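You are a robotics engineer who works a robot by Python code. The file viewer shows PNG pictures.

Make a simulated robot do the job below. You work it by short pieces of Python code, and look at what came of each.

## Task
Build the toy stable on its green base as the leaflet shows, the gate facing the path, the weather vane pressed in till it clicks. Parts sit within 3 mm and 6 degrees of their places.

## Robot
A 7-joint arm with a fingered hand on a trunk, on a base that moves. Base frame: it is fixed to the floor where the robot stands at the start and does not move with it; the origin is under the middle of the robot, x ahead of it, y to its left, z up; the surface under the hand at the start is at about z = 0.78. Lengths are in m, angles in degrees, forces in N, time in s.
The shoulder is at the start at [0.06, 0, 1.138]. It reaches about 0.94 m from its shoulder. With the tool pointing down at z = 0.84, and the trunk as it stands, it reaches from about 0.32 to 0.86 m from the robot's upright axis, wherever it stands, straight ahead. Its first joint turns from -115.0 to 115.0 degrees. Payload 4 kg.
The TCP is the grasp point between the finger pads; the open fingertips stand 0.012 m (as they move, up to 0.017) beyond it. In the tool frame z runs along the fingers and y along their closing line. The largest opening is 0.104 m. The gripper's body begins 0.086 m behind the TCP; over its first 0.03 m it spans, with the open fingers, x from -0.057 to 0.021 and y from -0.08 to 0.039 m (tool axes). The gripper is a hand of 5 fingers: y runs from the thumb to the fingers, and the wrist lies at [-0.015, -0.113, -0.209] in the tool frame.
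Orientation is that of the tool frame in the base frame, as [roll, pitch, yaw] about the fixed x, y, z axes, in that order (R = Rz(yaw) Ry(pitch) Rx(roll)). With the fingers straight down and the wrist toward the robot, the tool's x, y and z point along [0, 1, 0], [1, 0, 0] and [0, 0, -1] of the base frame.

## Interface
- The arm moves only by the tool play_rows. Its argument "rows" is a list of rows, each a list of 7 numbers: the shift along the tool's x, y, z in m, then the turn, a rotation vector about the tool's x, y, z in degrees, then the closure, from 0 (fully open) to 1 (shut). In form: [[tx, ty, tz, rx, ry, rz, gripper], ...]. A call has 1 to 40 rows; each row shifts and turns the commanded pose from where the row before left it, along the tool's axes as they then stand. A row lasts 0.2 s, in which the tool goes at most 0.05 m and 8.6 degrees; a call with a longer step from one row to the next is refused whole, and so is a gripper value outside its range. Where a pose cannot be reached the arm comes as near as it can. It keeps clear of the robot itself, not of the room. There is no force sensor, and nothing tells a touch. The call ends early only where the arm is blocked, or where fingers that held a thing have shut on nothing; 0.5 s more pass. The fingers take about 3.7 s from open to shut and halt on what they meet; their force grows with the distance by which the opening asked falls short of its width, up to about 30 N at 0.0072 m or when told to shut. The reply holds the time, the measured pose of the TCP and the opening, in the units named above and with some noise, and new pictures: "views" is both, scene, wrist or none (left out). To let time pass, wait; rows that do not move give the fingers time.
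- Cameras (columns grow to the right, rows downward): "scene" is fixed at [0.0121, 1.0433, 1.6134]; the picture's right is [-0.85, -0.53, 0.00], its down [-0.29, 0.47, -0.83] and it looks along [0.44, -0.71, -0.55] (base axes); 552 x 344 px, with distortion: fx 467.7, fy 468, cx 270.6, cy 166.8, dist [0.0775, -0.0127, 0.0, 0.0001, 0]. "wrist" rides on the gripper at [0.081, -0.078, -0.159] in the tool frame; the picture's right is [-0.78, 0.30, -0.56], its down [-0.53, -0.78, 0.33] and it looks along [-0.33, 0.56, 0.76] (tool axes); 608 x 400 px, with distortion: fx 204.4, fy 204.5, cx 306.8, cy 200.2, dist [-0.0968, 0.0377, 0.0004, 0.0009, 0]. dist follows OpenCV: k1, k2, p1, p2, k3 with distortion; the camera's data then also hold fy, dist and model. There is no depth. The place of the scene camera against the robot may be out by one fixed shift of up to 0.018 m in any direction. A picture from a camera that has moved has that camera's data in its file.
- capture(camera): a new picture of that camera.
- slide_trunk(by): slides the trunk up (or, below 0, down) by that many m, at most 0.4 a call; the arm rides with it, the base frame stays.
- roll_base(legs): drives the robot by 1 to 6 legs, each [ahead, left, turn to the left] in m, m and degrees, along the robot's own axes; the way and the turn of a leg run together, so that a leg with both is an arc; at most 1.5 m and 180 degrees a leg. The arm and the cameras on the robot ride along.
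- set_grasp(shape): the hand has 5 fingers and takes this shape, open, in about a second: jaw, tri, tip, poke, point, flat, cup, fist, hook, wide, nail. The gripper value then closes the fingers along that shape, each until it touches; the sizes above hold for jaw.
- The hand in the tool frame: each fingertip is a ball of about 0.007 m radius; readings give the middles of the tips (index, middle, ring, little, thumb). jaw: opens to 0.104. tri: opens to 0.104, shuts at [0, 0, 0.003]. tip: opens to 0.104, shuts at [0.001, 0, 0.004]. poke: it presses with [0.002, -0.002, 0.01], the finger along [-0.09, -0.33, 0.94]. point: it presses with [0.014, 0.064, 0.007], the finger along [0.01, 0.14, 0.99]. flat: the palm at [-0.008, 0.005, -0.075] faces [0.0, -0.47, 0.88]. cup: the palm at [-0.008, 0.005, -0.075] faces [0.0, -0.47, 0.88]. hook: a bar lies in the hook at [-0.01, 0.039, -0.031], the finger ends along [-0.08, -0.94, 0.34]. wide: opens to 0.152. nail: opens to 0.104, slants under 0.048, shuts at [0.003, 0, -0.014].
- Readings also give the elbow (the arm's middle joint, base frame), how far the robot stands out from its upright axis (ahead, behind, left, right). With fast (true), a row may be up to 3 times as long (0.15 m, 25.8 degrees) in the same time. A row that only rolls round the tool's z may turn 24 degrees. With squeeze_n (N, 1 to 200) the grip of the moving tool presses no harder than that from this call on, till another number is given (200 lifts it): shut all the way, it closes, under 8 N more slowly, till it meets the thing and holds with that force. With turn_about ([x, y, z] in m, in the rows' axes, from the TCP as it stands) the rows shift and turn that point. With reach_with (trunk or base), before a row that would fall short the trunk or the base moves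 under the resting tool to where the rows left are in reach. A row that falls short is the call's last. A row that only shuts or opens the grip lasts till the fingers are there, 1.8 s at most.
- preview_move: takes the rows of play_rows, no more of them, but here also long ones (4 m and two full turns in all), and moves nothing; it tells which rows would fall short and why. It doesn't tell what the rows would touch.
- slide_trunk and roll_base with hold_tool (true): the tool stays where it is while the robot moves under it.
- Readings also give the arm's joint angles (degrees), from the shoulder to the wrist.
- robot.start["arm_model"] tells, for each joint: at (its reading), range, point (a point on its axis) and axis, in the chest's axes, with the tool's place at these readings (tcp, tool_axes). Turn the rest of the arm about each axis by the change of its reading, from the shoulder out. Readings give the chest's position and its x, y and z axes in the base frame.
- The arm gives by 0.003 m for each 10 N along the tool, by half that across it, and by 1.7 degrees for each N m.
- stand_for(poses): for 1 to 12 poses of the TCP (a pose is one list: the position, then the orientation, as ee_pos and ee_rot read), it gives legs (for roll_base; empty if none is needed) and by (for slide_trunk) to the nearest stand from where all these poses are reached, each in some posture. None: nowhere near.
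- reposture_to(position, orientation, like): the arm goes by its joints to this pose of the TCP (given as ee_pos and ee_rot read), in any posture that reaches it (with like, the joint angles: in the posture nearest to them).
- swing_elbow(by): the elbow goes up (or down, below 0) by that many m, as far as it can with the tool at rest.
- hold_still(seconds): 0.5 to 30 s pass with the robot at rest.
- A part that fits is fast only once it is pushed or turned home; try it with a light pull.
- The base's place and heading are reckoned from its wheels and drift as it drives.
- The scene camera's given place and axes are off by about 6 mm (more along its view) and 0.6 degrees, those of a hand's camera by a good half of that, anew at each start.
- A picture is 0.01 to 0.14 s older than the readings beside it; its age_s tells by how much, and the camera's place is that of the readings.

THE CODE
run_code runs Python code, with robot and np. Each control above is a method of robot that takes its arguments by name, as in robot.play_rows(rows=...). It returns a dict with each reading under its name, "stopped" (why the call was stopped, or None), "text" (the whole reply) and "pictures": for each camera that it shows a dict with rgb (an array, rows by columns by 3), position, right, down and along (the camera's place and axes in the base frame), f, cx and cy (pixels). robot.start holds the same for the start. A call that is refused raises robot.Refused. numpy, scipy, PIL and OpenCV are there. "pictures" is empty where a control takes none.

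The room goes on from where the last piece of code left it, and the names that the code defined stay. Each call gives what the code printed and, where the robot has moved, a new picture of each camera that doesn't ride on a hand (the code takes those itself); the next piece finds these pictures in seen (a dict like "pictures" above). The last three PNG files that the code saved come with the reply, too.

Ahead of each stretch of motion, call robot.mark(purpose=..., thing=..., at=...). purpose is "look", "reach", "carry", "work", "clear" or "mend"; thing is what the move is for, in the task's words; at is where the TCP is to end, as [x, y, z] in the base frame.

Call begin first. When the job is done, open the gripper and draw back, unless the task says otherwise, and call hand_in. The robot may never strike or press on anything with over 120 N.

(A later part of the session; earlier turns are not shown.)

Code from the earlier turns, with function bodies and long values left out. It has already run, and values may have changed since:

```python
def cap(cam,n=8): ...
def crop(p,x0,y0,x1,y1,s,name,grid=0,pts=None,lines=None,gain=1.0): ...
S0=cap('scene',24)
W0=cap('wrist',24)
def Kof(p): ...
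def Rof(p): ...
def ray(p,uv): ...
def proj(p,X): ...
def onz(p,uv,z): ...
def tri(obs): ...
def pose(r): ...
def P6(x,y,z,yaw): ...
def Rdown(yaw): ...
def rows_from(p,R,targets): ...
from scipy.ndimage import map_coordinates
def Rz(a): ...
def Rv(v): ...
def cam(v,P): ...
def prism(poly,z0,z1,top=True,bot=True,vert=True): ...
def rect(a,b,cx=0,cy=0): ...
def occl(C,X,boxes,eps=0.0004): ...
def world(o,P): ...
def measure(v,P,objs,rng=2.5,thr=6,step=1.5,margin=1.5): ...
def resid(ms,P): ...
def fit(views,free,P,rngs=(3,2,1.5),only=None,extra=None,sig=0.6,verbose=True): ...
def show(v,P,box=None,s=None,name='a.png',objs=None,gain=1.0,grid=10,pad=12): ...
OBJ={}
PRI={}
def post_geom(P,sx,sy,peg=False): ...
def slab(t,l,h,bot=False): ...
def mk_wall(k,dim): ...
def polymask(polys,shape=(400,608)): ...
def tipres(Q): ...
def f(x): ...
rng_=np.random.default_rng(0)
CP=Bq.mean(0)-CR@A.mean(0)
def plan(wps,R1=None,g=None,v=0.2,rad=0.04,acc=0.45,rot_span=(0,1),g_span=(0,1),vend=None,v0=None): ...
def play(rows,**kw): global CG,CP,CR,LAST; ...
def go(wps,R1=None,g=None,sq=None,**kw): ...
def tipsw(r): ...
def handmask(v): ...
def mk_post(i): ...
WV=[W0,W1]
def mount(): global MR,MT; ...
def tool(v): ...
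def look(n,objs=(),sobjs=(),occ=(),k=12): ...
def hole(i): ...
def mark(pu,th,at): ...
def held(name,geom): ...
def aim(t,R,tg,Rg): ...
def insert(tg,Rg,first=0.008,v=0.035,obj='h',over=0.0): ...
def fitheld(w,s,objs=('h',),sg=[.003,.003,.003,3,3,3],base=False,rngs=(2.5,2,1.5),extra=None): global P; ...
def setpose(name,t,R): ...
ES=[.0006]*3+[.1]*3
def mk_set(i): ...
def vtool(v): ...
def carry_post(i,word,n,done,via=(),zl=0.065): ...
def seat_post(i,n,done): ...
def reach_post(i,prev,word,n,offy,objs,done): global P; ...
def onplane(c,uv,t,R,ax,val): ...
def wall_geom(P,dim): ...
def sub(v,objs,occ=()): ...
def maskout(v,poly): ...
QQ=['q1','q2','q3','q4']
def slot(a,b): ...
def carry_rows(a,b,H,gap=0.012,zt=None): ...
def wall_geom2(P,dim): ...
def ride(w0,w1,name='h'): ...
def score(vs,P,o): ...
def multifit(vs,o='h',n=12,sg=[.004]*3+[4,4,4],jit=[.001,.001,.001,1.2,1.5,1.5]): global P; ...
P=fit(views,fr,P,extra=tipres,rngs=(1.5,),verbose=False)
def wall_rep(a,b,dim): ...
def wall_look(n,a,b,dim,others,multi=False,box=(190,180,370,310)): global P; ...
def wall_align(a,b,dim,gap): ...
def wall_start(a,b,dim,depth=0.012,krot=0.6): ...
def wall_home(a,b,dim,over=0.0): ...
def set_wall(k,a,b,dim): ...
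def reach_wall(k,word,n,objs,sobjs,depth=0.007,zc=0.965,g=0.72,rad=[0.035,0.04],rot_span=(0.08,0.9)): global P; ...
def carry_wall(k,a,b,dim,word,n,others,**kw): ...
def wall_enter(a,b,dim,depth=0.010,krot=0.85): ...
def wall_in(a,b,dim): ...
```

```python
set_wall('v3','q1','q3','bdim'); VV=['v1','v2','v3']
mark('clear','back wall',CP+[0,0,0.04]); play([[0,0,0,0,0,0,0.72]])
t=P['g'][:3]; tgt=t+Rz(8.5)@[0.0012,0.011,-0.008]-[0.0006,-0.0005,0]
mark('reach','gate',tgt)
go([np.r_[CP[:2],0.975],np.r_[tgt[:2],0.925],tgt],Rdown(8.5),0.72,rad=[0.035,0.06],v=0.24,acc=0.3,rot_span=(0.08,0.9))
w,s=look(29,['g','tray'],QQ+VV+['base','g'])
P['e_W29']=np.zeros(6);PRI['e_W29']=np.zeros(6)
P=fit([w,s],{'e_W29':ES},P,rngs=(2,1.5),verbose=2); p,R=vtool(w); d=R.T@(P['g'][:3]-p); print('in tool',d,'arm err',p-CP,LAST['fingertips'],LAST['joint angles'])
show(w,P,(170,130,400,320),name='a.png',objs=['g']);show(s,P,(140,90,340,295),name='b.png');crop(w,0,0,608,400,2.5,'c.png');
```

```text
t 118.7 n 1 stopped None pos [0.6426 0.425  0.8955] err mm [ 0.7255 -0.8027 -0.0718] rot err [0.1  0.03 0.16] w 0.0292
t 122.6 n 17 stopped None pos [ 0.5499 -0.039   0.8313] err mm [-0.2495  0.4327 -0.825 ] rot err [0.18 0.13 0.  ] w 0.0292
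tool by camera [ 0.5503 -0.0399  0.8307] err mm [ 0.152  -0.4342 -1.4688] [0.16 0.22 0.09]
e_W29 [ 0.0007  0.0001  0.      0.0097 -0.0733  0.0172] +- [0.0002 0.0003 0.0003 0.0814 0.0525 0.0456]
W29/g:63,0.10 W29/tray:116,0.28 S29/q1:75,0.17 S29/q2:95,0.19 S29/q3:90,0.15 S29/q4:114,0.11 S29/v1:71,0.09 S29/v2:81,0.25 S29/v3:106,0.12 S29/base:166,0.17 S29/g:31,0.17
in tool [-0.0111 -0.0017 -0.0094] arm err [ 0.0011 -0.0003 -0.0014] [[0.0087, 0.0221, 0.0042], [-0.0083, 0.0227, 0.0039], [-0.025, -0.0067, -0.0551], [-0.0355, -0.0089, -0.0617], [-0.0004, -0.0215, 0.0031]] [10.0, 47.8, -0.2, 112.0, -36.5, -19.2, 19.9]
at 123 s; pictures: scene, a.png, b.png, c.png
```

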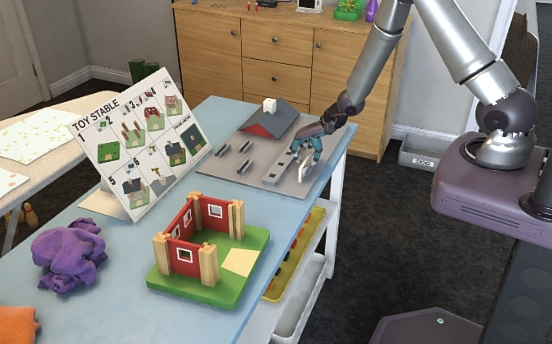

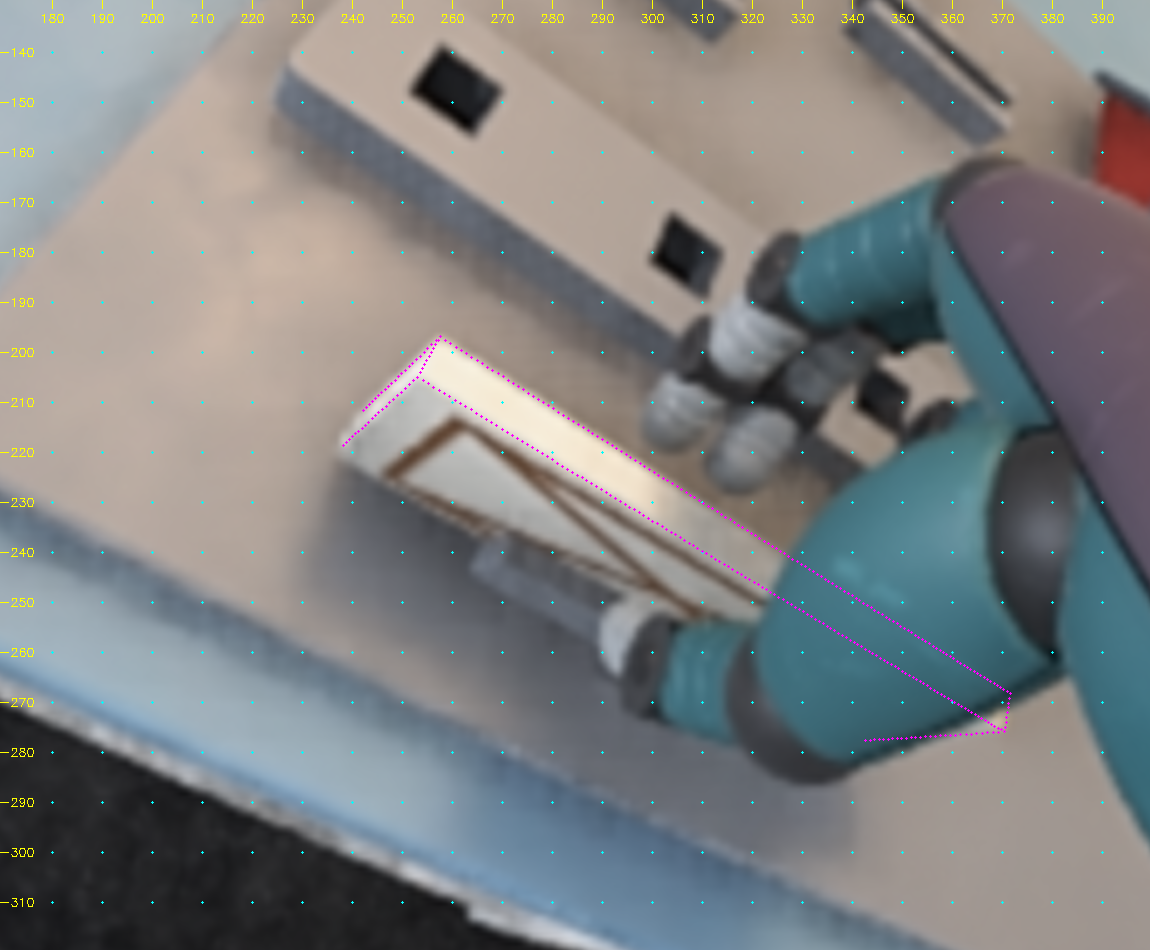

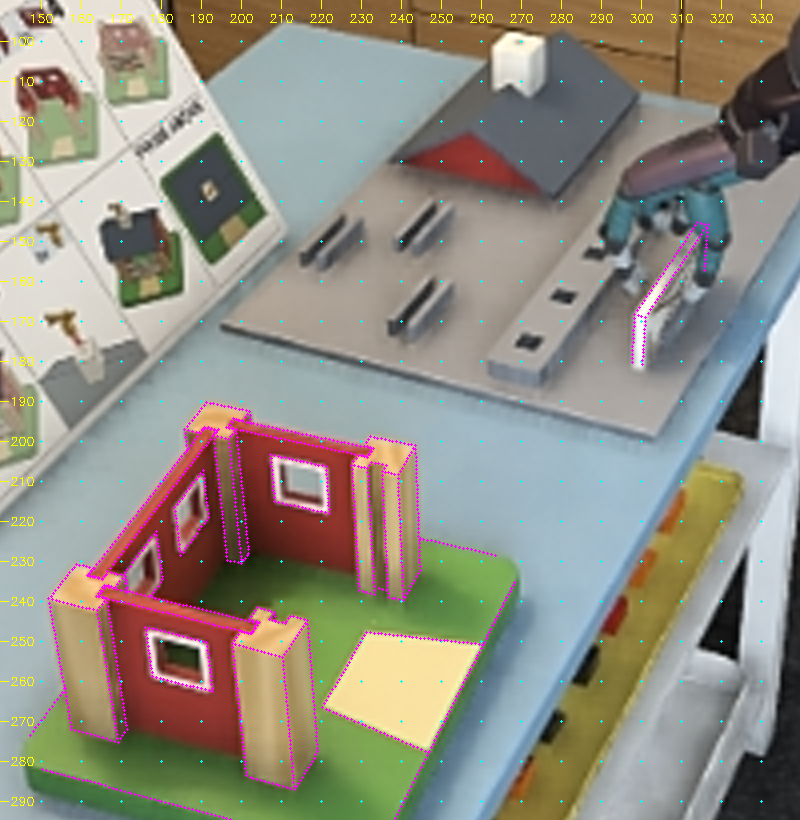

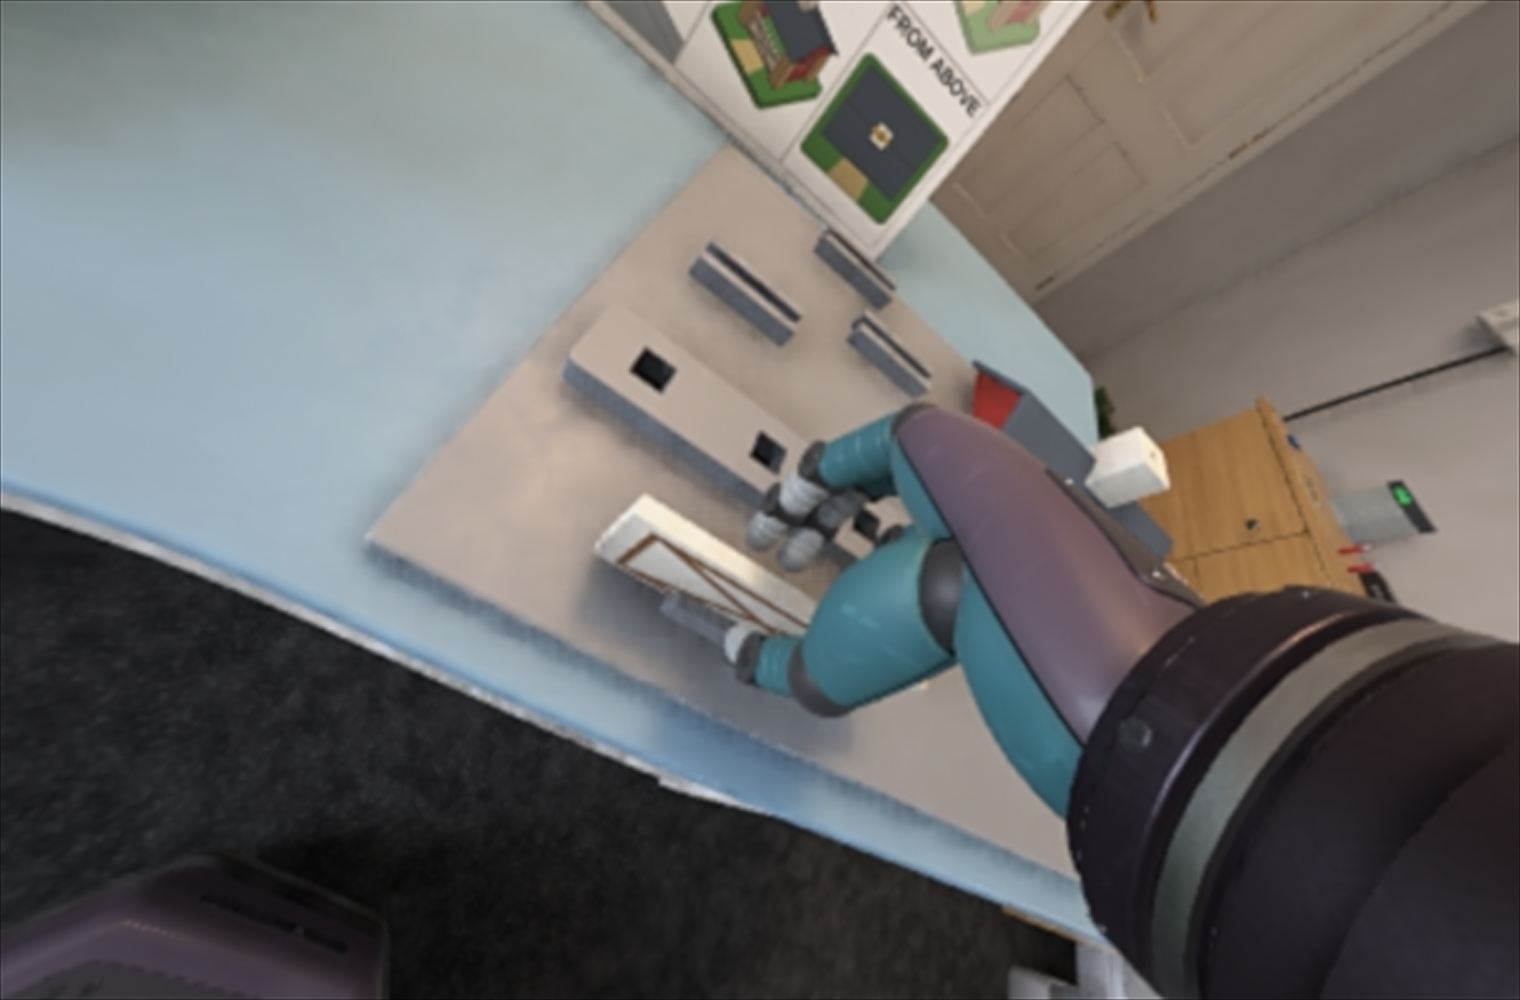

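```python
P['gdim']=np.array([0.1415,0.0505])
carry_wall('g','q4','q2','gdim','gate',30,VV);
```

```text
t 124.7 n 1 stopped None pos [ 0.5502 -0.0392  0.8313] err mm [ 0.0505  0.2327 -0.825 ] rot err [0.18 0.13 0.  ] w 0.0012
[[0.0102, 0.0053, 0.0052], [-0.0092, 0.0072, 0.0035], [-0.0255, -0.0071, -0.0616], [-0.0367, -0.008, -0.0664], [0.0, -0.0111, 0.0031]]
19 every row is in reach
fingertips at the last pose, as now bent (base frame): [[0.537, 0.42, 0.955], [0.543, 0.402, 0.956], [0.533, 0.383, 1.022], [0.534, 0.372, 1.027], [0.523, 0.407, 0.957]]
t 129.1 n 19 stopped None pos [0.533  0.4096 0.9594] err mm [-0.1466 -0.1998 -0.093 ] rot err [ 0.37  0.19 -0.3 ] w 0.001
[-50.2, 44.3, -6.2, 84.5, -39.7, 24.7, 66.6]
tool by camera [0.5334 0.4111 0.9597] err mm [0.2787 1.2755 0.255 ] [ 0.33  0.11 -0.21]
expected [ 0.5343  0.3998  0.9691 12.9328  0.1672 -0.0493]
e_W30 [ 0.     -0.0022 -0.0004  0.0135 -0.0779 -0.1682] +- [0.0004 0.0003 0.0002 0.0477 0.0693 0.0393]
W30/base:234,0.13 W30/q1:6,0.57 W30/q2:116,0.19 W30/q3:151,0.22 W30/q4:57,0.19 W30/v1:1,0.09 W30/v2:142,0.47 W30/v3:112,0.23
expected [ 0.5343  0.3974  0.9688 12.7647  0.1805 -0.1277]
[81, 81, 81, 79, 77, 75, 74, 73, 73, 71, 54, 51]
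h [ 0.5345  0.3978  0.9698 14.8411 -1.258   0.3276] +- [0.0009 0.0002 0.0013 0.516  0.6113 0.47  ]
W30/h:74,0.22 S30/h:42,0.25
in slot frame mm (across, along, up over post top): bottom ends [array([ 0.7, -1.4, 15.7]), array([-3.3, -1.5, 12.9])] top [-0.8 -0.4 64.8] rot [-1.14  0.62  1.59]
arm err [ 0.0004 -0.0012  0.    ] in tool [-0.0108 -0.0014 -0.0103] [[0.0088, 0.006, 0.0047], [-0.0092, 0.0072, 0.0035], [-0.0245, -0.0052, -0.0652], [-0.0369, -0.0053, -0.0702], [0.0, -0.0111, 0.0031]]
at 129 s; pictures: scene, a.png, b.png
```

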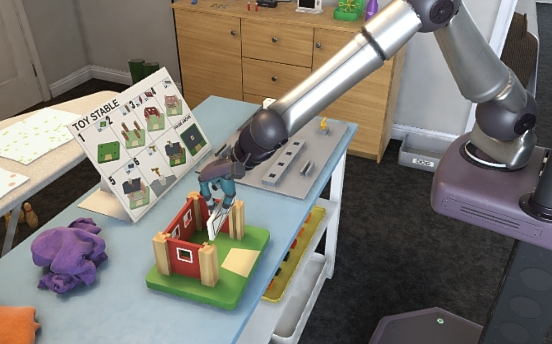

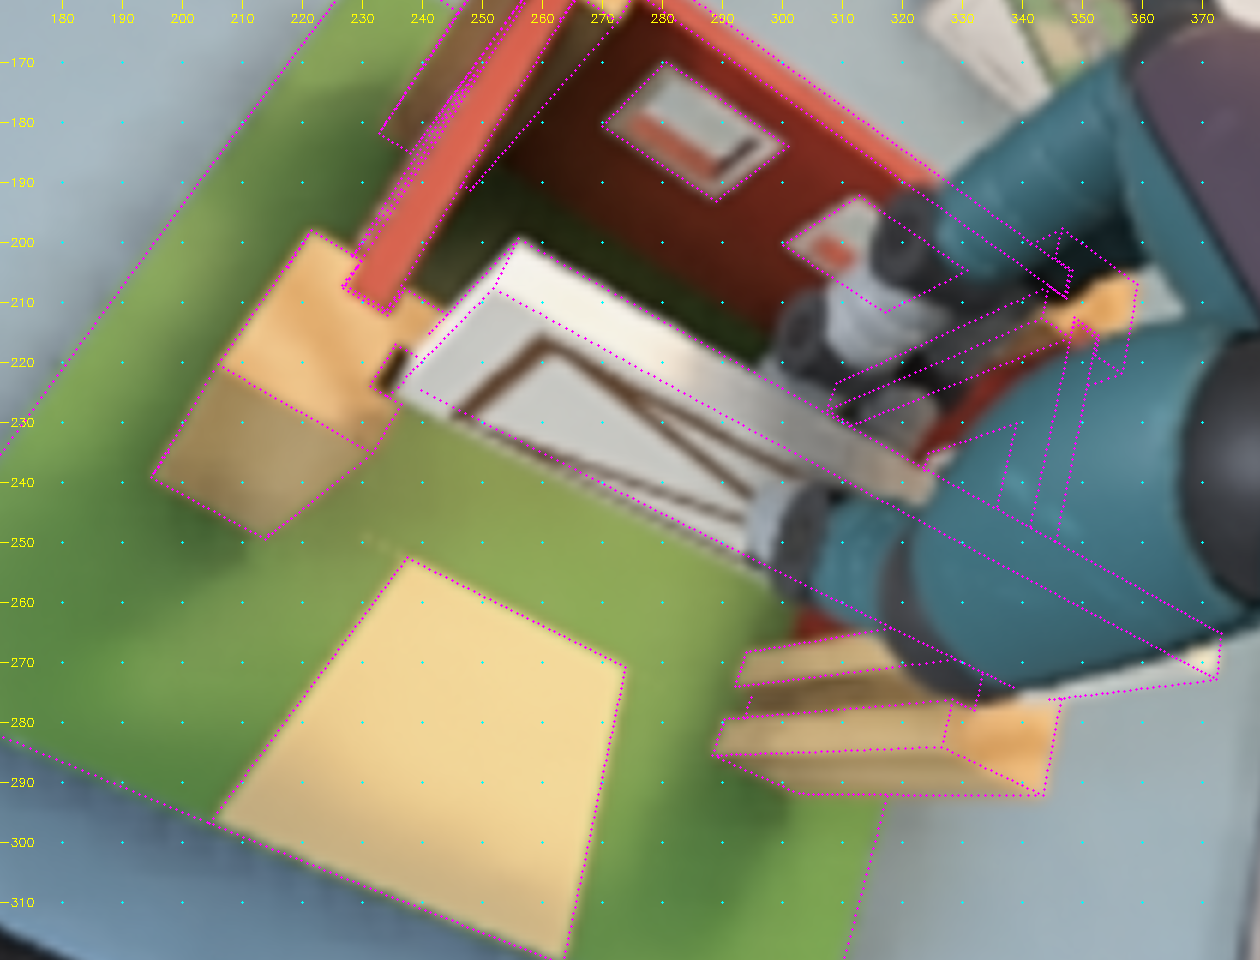

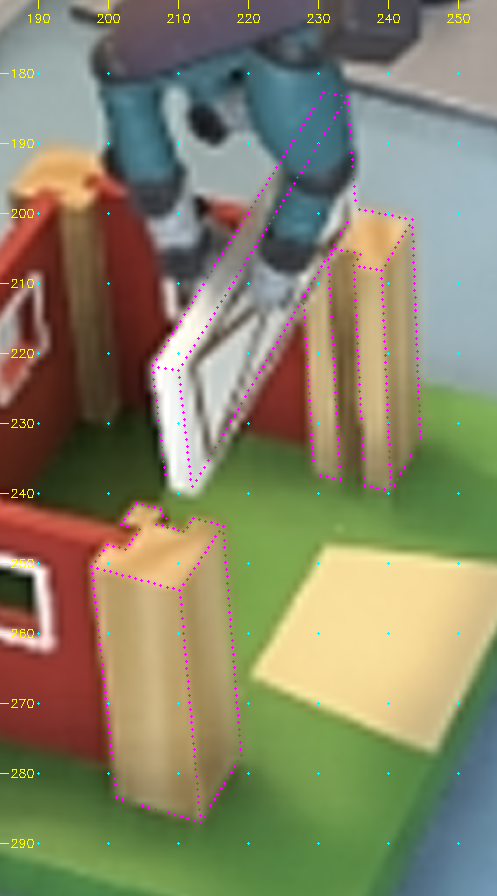

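```python
crop(W29,228,188,335,265,12,'a.png',5);crop(W30,228,188,335,265,12,'b.png',5);crop(S30,198,178,248,256,14,'c.png',5);
```

```text
at 129 s; pictures: a.png, b.png, c.png
```

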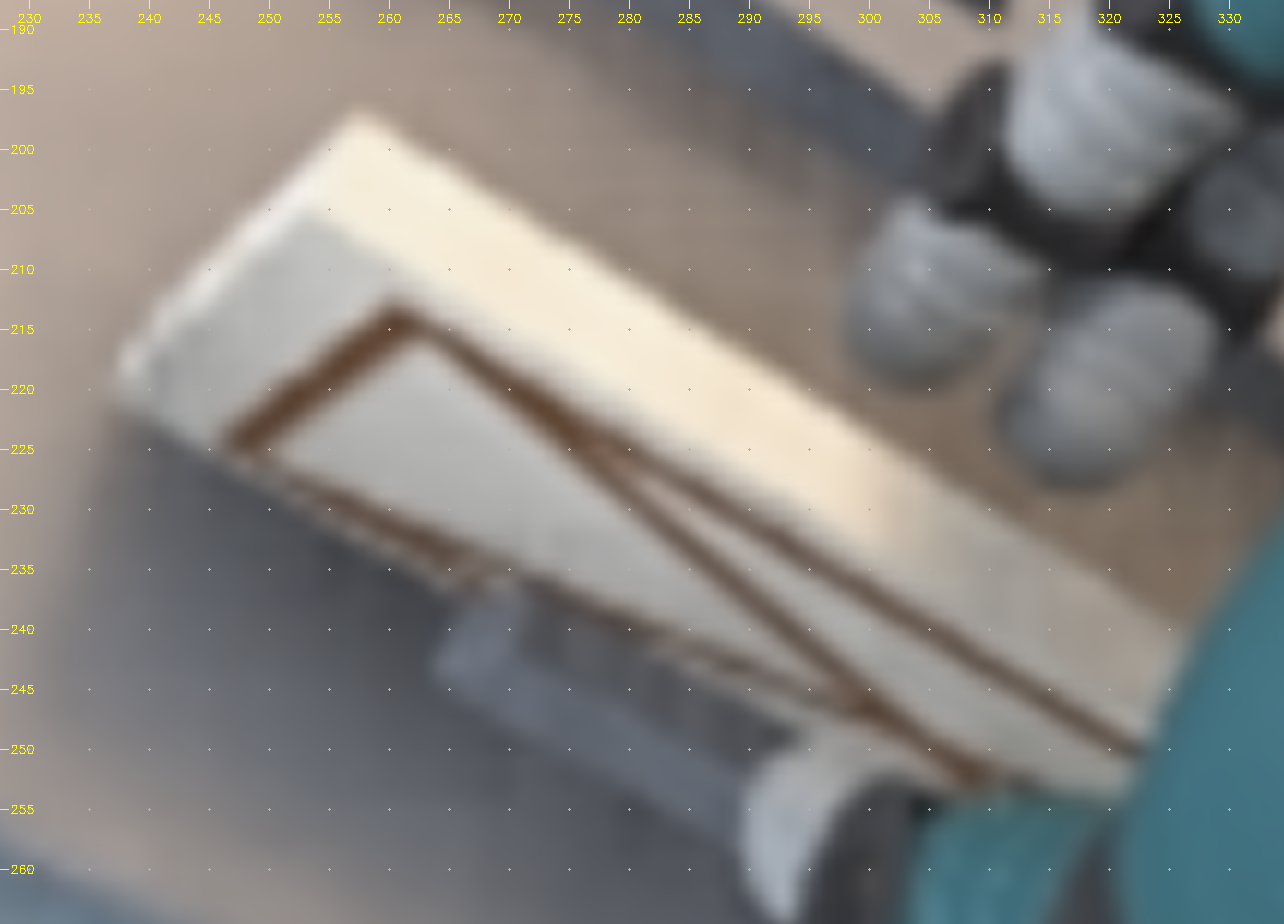

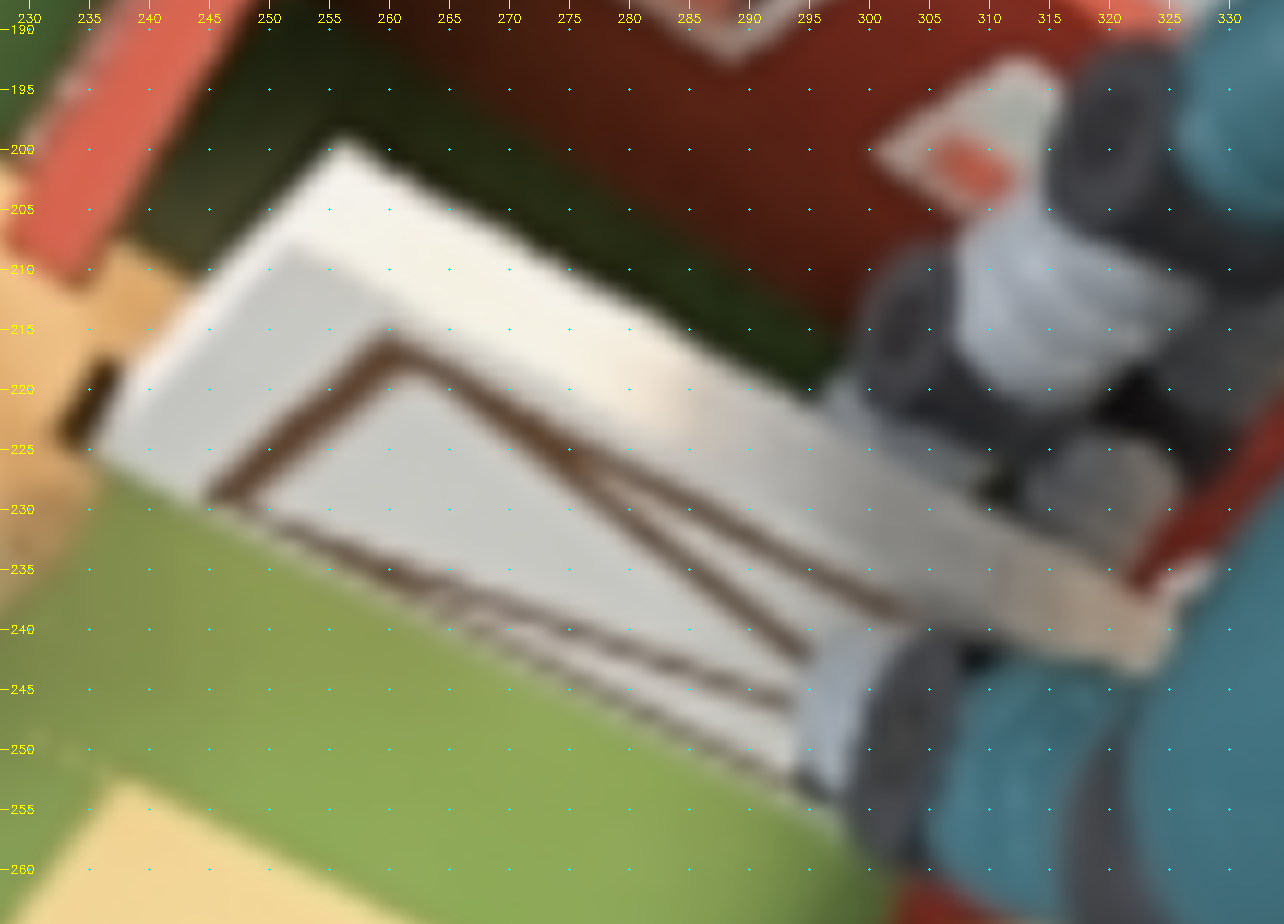

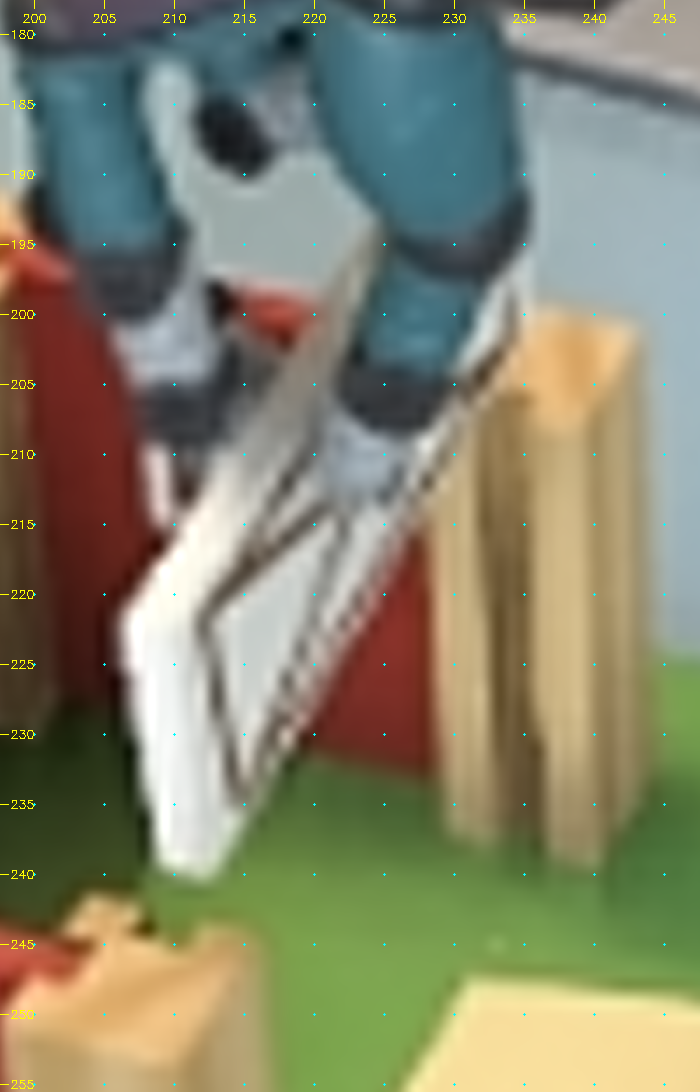

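```python
c=cam(W29,P); t,R,_,_=OBJ['g'](P); print(P['g'])
R=Rz(P['g'][3])
print(onplane(c,[(253,205),(237.3,221),(250,228.5),(264,236.7),(260.7,214),(247.3,224.8),(300,246.7),(320,249.4)],t,R,0,-0.00425))
c=cam(W0,P);print(onplane(c,[(140.5,148.5),(142,163.5),(221.5,197.5),(227.5,189),(148,153.5),(149,165),(220.5,187.5),(216.5,194)],t,R,0,-0.00425))
c=cam(S0,P);print(onplane(c,[(299.3,182)],t,R,1,0.0707))
c=cam(W14,P); t,R,_,_=OBJ['w1'](P)
crop(W0,132,138,236,204,12,'a.png',5);crop(S3,290,140,322,188,20,'b.png',5);
```

```text
[ 0.5512 -0.051   0.8401  8.4788  0.0512 -0.7079]
[[-0.0043  0.0711 -0.0003]
 [-0.0043  0.07   -0.0487]
 [-0.0043  0.055  -0.0492]
 [-0.0043  0.0377 -0.0497]
 [-0.0043  0.0606 -0.0071]
 [-0.0043  0.0601 -0.0441]
 [-0.0043  0.0063 -0.0248]
 [-0.0043 -0.0059 -0.0066]]
[[-0.0043  0.0699 -0.0001]
 [-0.0043  0.0715 -0.0497]
 [-0.0043 -0.0711 -0.0456]
 [-0.0043 -0.0718 -0.0017]
 [-0.0043  0.0595 -0.005 ]
 [-0.0043  0.06   -0.0436]
 [-0.0043 -0.0604 -0.0078]
 [-0.0043 -0.0599 -0.0401]]
[[-0.001   0.0707 -0.0489]]
at 129 s; pictures: a.png, b.png
```

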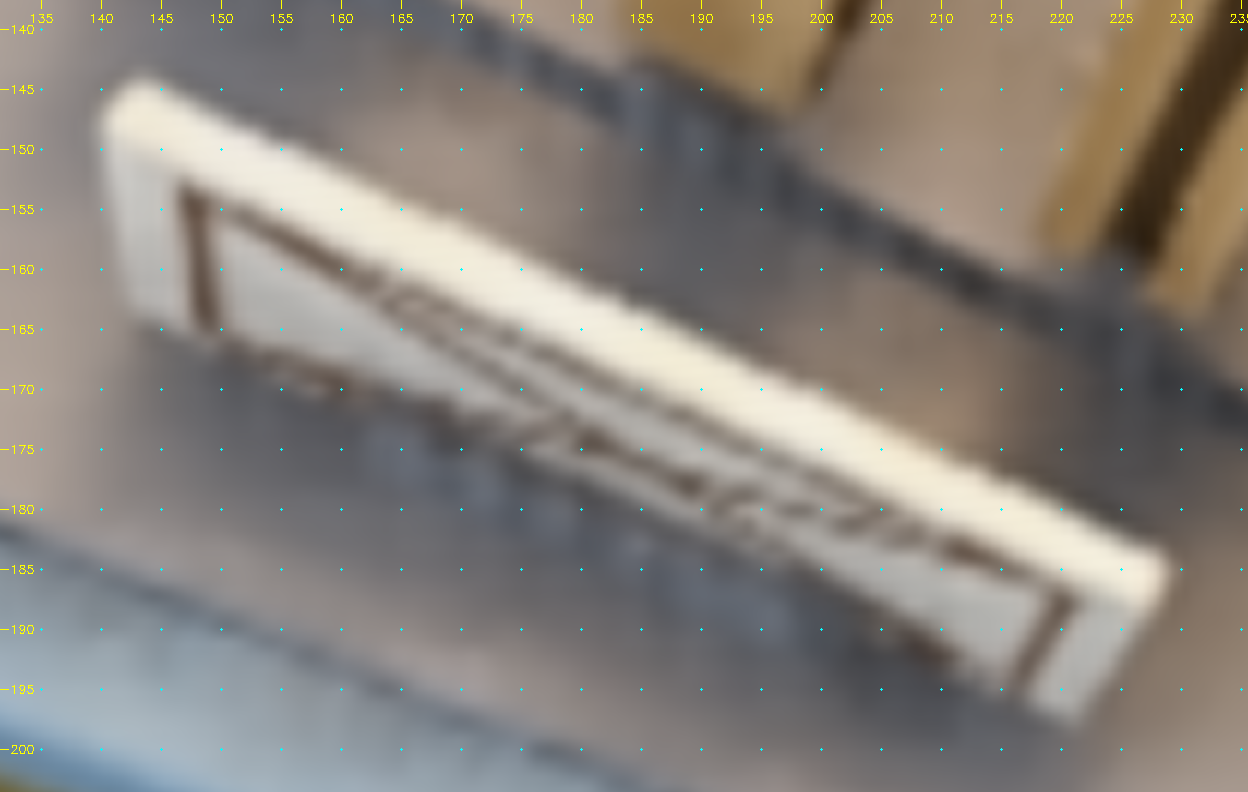

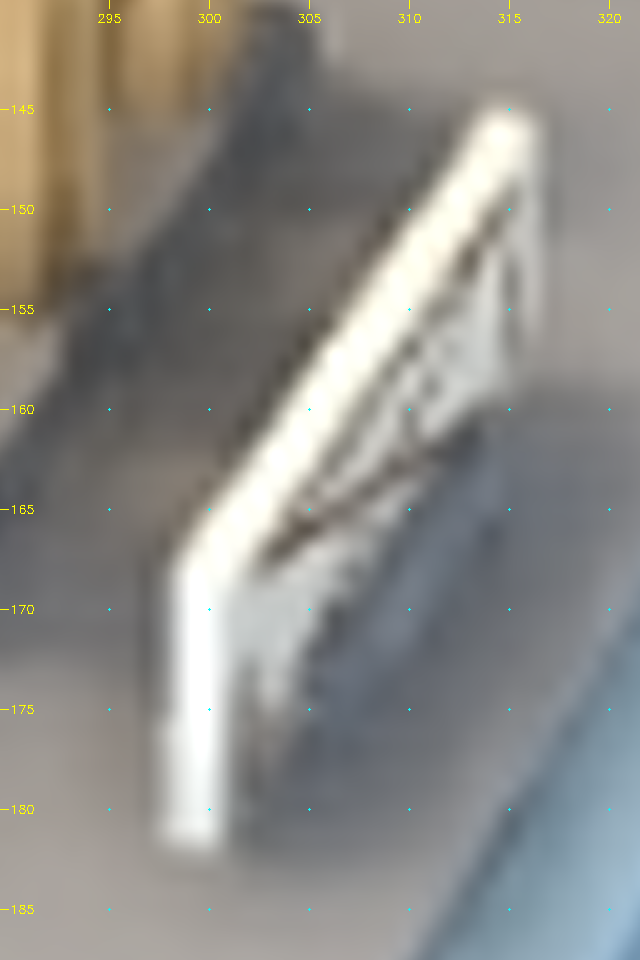

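```python
def gate_geom(P):
    l,h=P['gdim']; t=0.0043; hb=0.0485
    E=prism(rect(t,l/2),-hb+0.002,0,bot=False)
    E+=[[(-t,0.062,-hb),(-t,l/2,-hb)],[(-t,l/2,-0.0492),(t,l/2,-0.0492)]]
    return E,[((-t,-l/2,-0.049),(t,l/2,0))]
held('h',gate_geom)
yy,zz=np.meshgrid(np.arange(0.016,0.067,0.001),np.arange(-0.042,-0.0025,0.0012)); ok=(zz>-0.033)|(yy>0.04)
GX=np.c_[np.full(ok.sum(),-0.0045),yy[ok],zz[ok]]
def samp(v,P,X): 
    u=proj(cam(v,P),X); a=map_coordinates(v['rgb'][...,2],[u[:,1],u[:,0]],order=1); return (a-a.mean())/a.std()
GT=samp(W29,P,P['g'][:3]+GX@Rz(P['g'][3]).T)
def gate_fit(w,s):
    global P
    def ex(Q):
        t,R,_,_=OBJ['h'](Q); return (samp(w,Q,t+GX@R.T)-GT)*0.6
    res=[]; PRI['h']=P['h'].copy()
    for i in range(8):
        Q=dict(P);Q['h']=P['h']+(i>0)*rng_.normal(size=6)*[.0006,.0006,.0006,.7,1,2]
        Q=fit([w,s],dict(h=[.003,.003,.0015,4,4,5]),Q,only=['h'],rngs=(2,1.5,1.2),extra=ex,verbose=False); res.append((score([w,s],Q,'h')-(ex(Q)**2).sum()/2,Q['h'],(ex(Q)**2).sum()))
    PRI.pop('h'); res.sort(key=lambda a:-a[0]); 
    for a in res[:4]: print(a)
    P['h']=res[0][1]
P['h'][5]=2.5; gate_fit(W30,S30); wall_rep('q4','q2','gdim')
show(W30,P,(195,188,380,300),name='a.png');show(S30,P,(195,178,250,260),name='b.png');
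```

```text
(np.float64(37.6744152307528), array([ 0.5348,  0.3978,  0.9691, 14.276 , -3.0564,  2.8749]), np.float32(47.387833))
(np.float64(36.44299171280834), array([ 0.5345,  0.3976,  0.9698, 15.0997, -1.428 ,  2.9527]), np.float32(43.203968))
(np.float64(35.8171181518152), array([ 0.5344,  0.3976,  0.9698, 14.4762, -2.283 ,  3.0491]), np.float32(42.125175))
(np.float64(34.38204128936714), array([ 0.535 ,  0.3975,  0.969 , 15.3789, -1.1678,  3.7457]), np.float32(40.30542))
in slot frame mm (across, along, up over post top): bottom ends [array([-2.2, -2.5, 16.6]), array([-4.9, -2.6, 11. ])] top [-0.4 -0.5 64.2] rot [-2.28  3.52  1.03]
at 129 s; pictures: a.png, b.png
```

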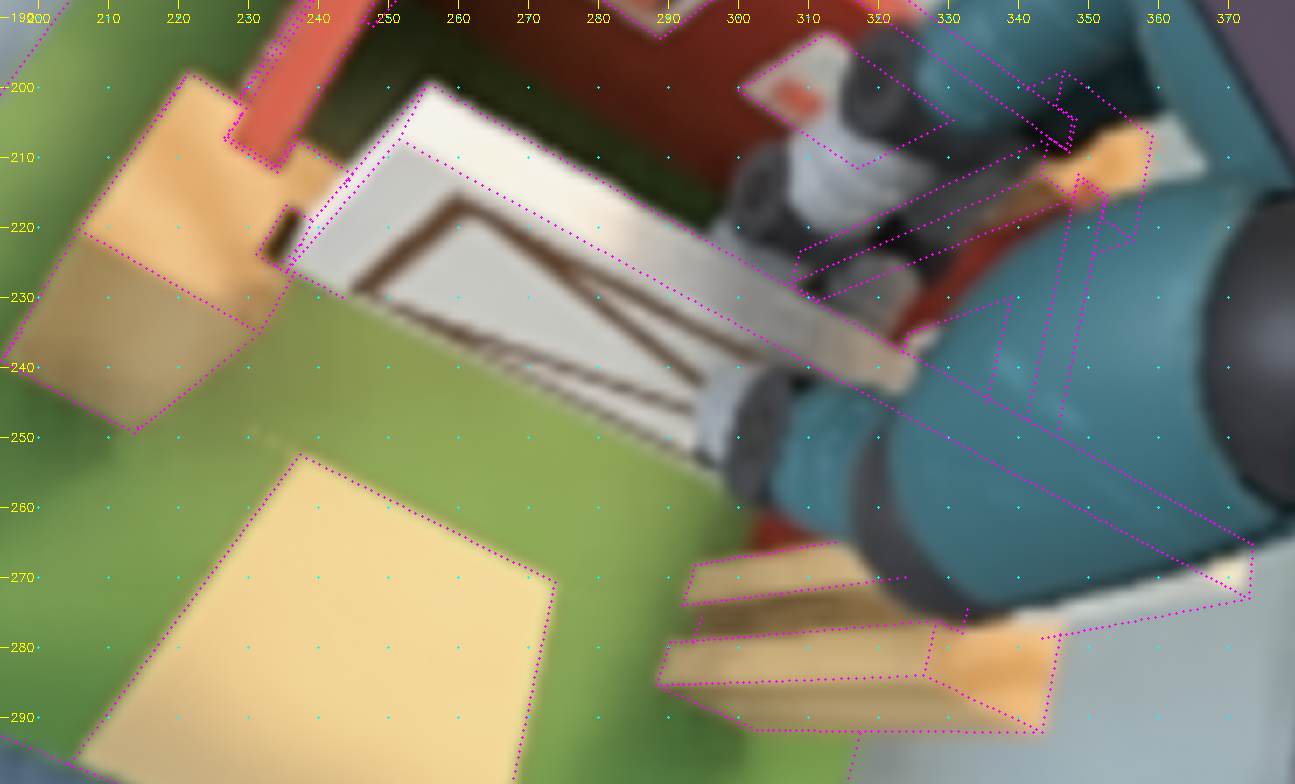

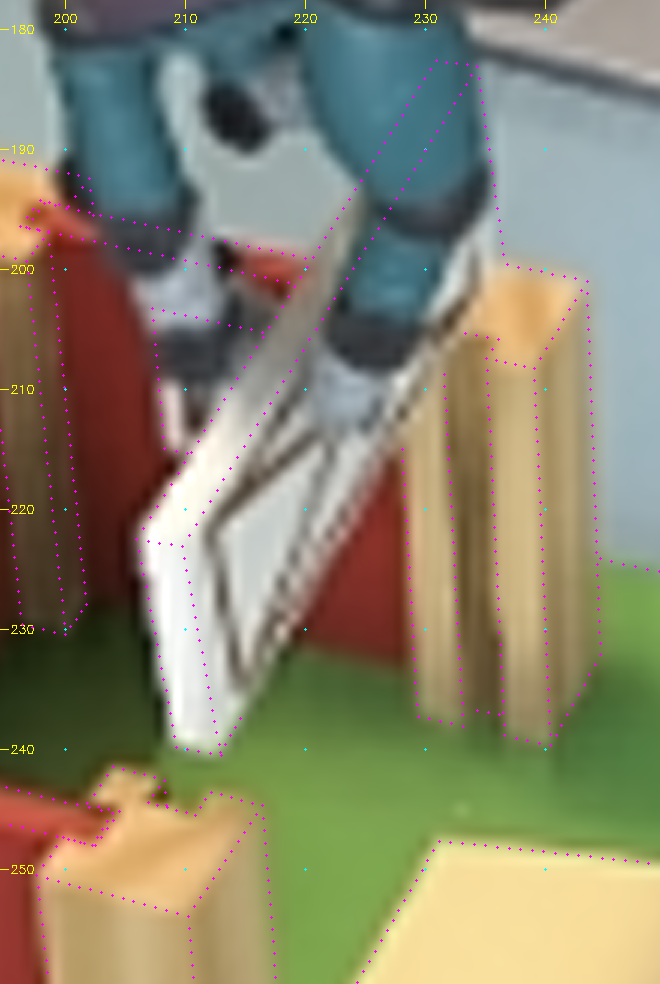

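```python
def gate_geom(P):
    l,h=P['gdim']; t=0.0043; hb=0.0485
    E=prism(rect(t,l/2),-hb+0.002,0,bot=False)
    E+=[[(-t,0.060,-hb),(-t,l/2,-hb)],[(-t,l/2,-0.0492),(t,l/2,-0.0492)]]
    E+=[[(-t,-l/2,-hb+0.004),(-t,-l/2,0)],[(-t,-l/2,0),(t,-l/2,0)]]
    return E,[((-t,-l/2,-0.049),(t,l/2,0))]
held('h',gate_geom)
UM=polymask([[(342,275),(370,267),(378,265),(378,290),(342,290)],[(308,228),(324,236),(322,241),(306,233)]])
W30['mask']=W30['mask']&~UM
P['h'][3:]=[14.9,-1.8,3]; gate_fit(W30,S30); wall_rep('q4','q2','gdim')
show(W30,P,(195,188,380,300),name='a.png');show(S30,P,(195,178,250,260),name='b.png');
```

```text
(np.float64(75.00088866733628), array([ 0.5352,  0.3977,  0.9685, 15.1794, -1.623 ,  3.0662]), np.float32(46.119766))
(np.float64(74.15541749793556), array([ 0.535 ,  0.3978,  0.9692, 15.2382, -1.7582,  3.0052]), np.float32(44.74259))
(np.float64(68.75253731818702), array([ 0.5345,  0.3978,  0.9705, 15.8086, -1.0965,  3.6577]), np.float32(42.21147))
(np.float64(68.50629729903991), array([ 0.5346,  0.3977,  0.9701, 15.7319, -1.0279,  3.6359]), np.float32(40.95962))
in slot frame mm (across, along, up over post top): bottom ends [array([-0.6, -1.4, 14. ]), array([-5.4, -1.5, 12.1])] top [-0.1 -0.7 63.5] rot [-0.82  3.37  1.93]
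at 129 s; pictures: a.png, b.png
```

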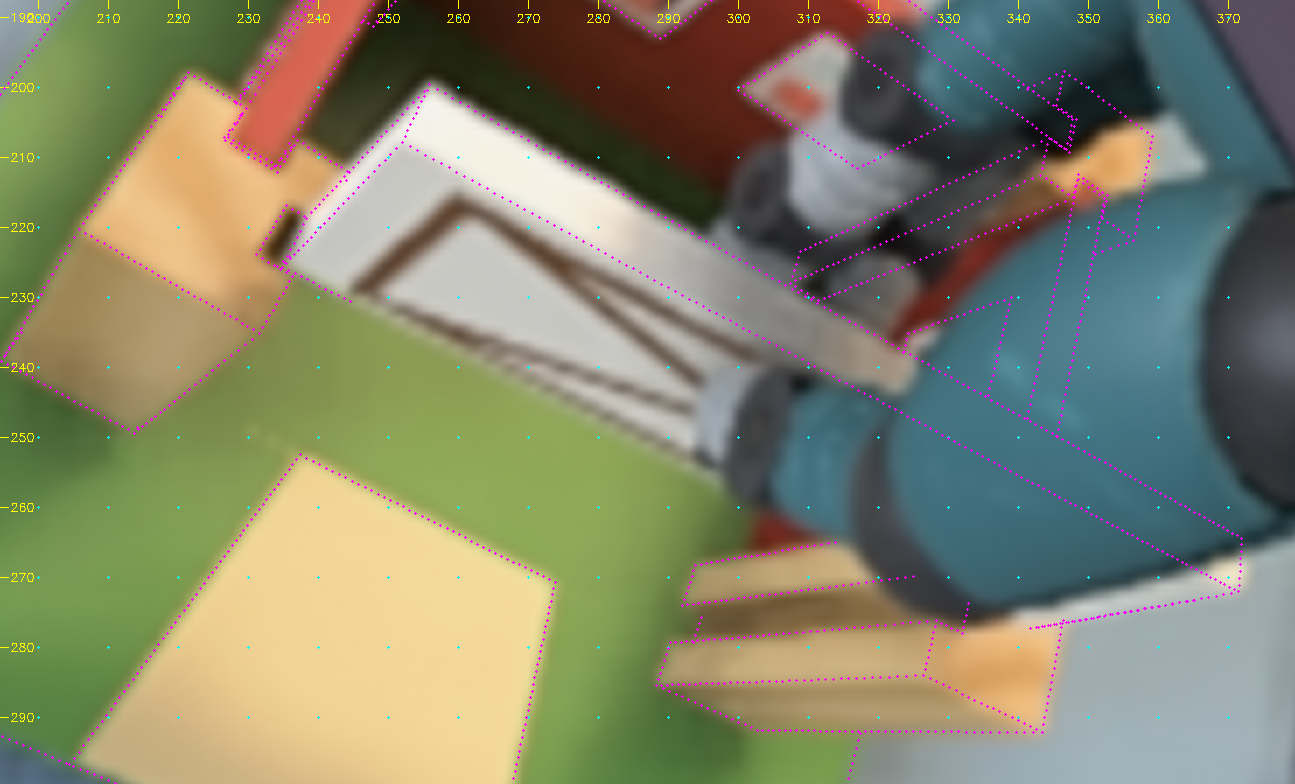

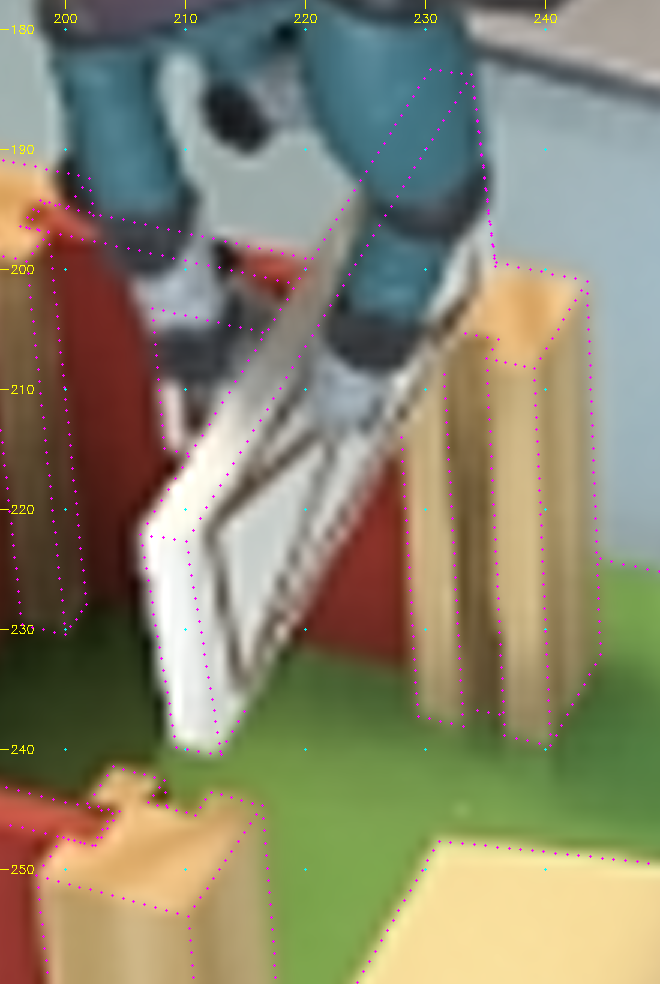

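```python
P['h']=np.array([0.5349,0.3978,0.9694,15.4,-1.5,3.2])
def gate_look(n):
    global P
    w0=WV[-1]; w,s=look(n,['h','base']+QQ+VV,['h','base']+QQ+VV); w['mask']=w['mask']&~UM
    e='e_W%d'%n;P[e]=np.zeros(6);PRI[e]=np.zeros(6); h0=P['h'].copy(); ride(w0,w)
    P=fit([sub(w,['base']+QQ+['v3'],['h','v1','v2'])],{e:[.001]*3+[.12]*3},P,rngs=(2.5,1.5,1.5),verbose=2); P['h']=h0; ride(w0,w); wall_rep('q4','q2','gdim'); h1=P['h'].copy()
    gate_fit(w,s); wall_rep('q4','q2','gdim'); p,R=vtool(w); print('arm err',p-CP,LAST['fingertips'])
    show(w,P,(195,188,380,300),name='a.png');show(s,P,(190,178,255,290),name='b.png'); return h1
wall_align('q4','q2','gdim',0.003); h1=gate_look(31); crop(W31,215,205,380,295,9,'c.png',5);
```

```text
t 130.3 n 4 stopped None pos [0.5344 0.4103 0.95  ] err mm [ 0.0167 -0.3599  1.1791] rot err [ 0.14  0.19 -0.06] w 0.0009
tool by camera [0.5341 0.4109 0.9501] err mm [-0.2735  0.2155  1.2497] [ 0.31  0.24 -0.02]
expected [ 0.5346  0.3998  0.9597 13.5839 -0.0512  0.2127]
e_W31 [ 0.0003 -0.0013 -0.0002  0.0832 -0.0398 -0.1414] +- [0.0003 0.0003 0.0002 0.0512 0.0673 0.0385]
W31/base:240,0.16 W31/q1:11,0.70 W31/q2:129,0.19 W31/q3:154,0.26 W31/q4:77,0.23 W31/v3:113,0.24
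expected [ 0.5349  0.3985  0.9596 13.4426  0.0324  0.1729]
in slot frame mm (across, along, up over post top): bottom ends [array([-0.1,  0.2,  4. ]), array([-0.6,  0.2,  4.2])] top [-0.2  0.1 54.6] rot [0.07 0.16 0.2 ]
(np.float64(72.59093582723814), array([ 0.5352,  0.3981,  0.9592, 14.379 , -0.2492,  0.1404]), np.float32(42.766754))
(np.float64(72.26725189998412), array([ 0.5349,  0.3981,  0.9596, 14.4507, -0.0116,  0.0763]), np.float32(43.320614))
(np.float64(70.28393946664235), array([ 0.5352,  0.3979,  0.9589, 14.481 ,  0.3741,  0.3369]), np.float32(41.5925))
(np.float64(70.16413307444704), array([ 0.5346,  0.3982,  0.9603, 14.6901,  0.2078,  0.1947]), np.float32(41.70294))
in slot frame mm (across, along, up over post top): bottom ends [array([ 1.2, -0.4,  4. ]), array([-1.6, -0.4,  3.5])] top [-0.  -0.2 54.2] rot [-0.21  0.2   1.13]
arm err [ 0.     -0.0011  0.0011] [[0.0093, 0.0043, 0.0041], [-0.0092, 0.0072, 0.0035], [-0.0245, -0.0052, -0.0652], [-0.0369, -0.0053, -0.0702], [-0.0009, -0.0119, 0.0029]]
at 130 s; pictures: scene, a.png, b.png, c.png
```

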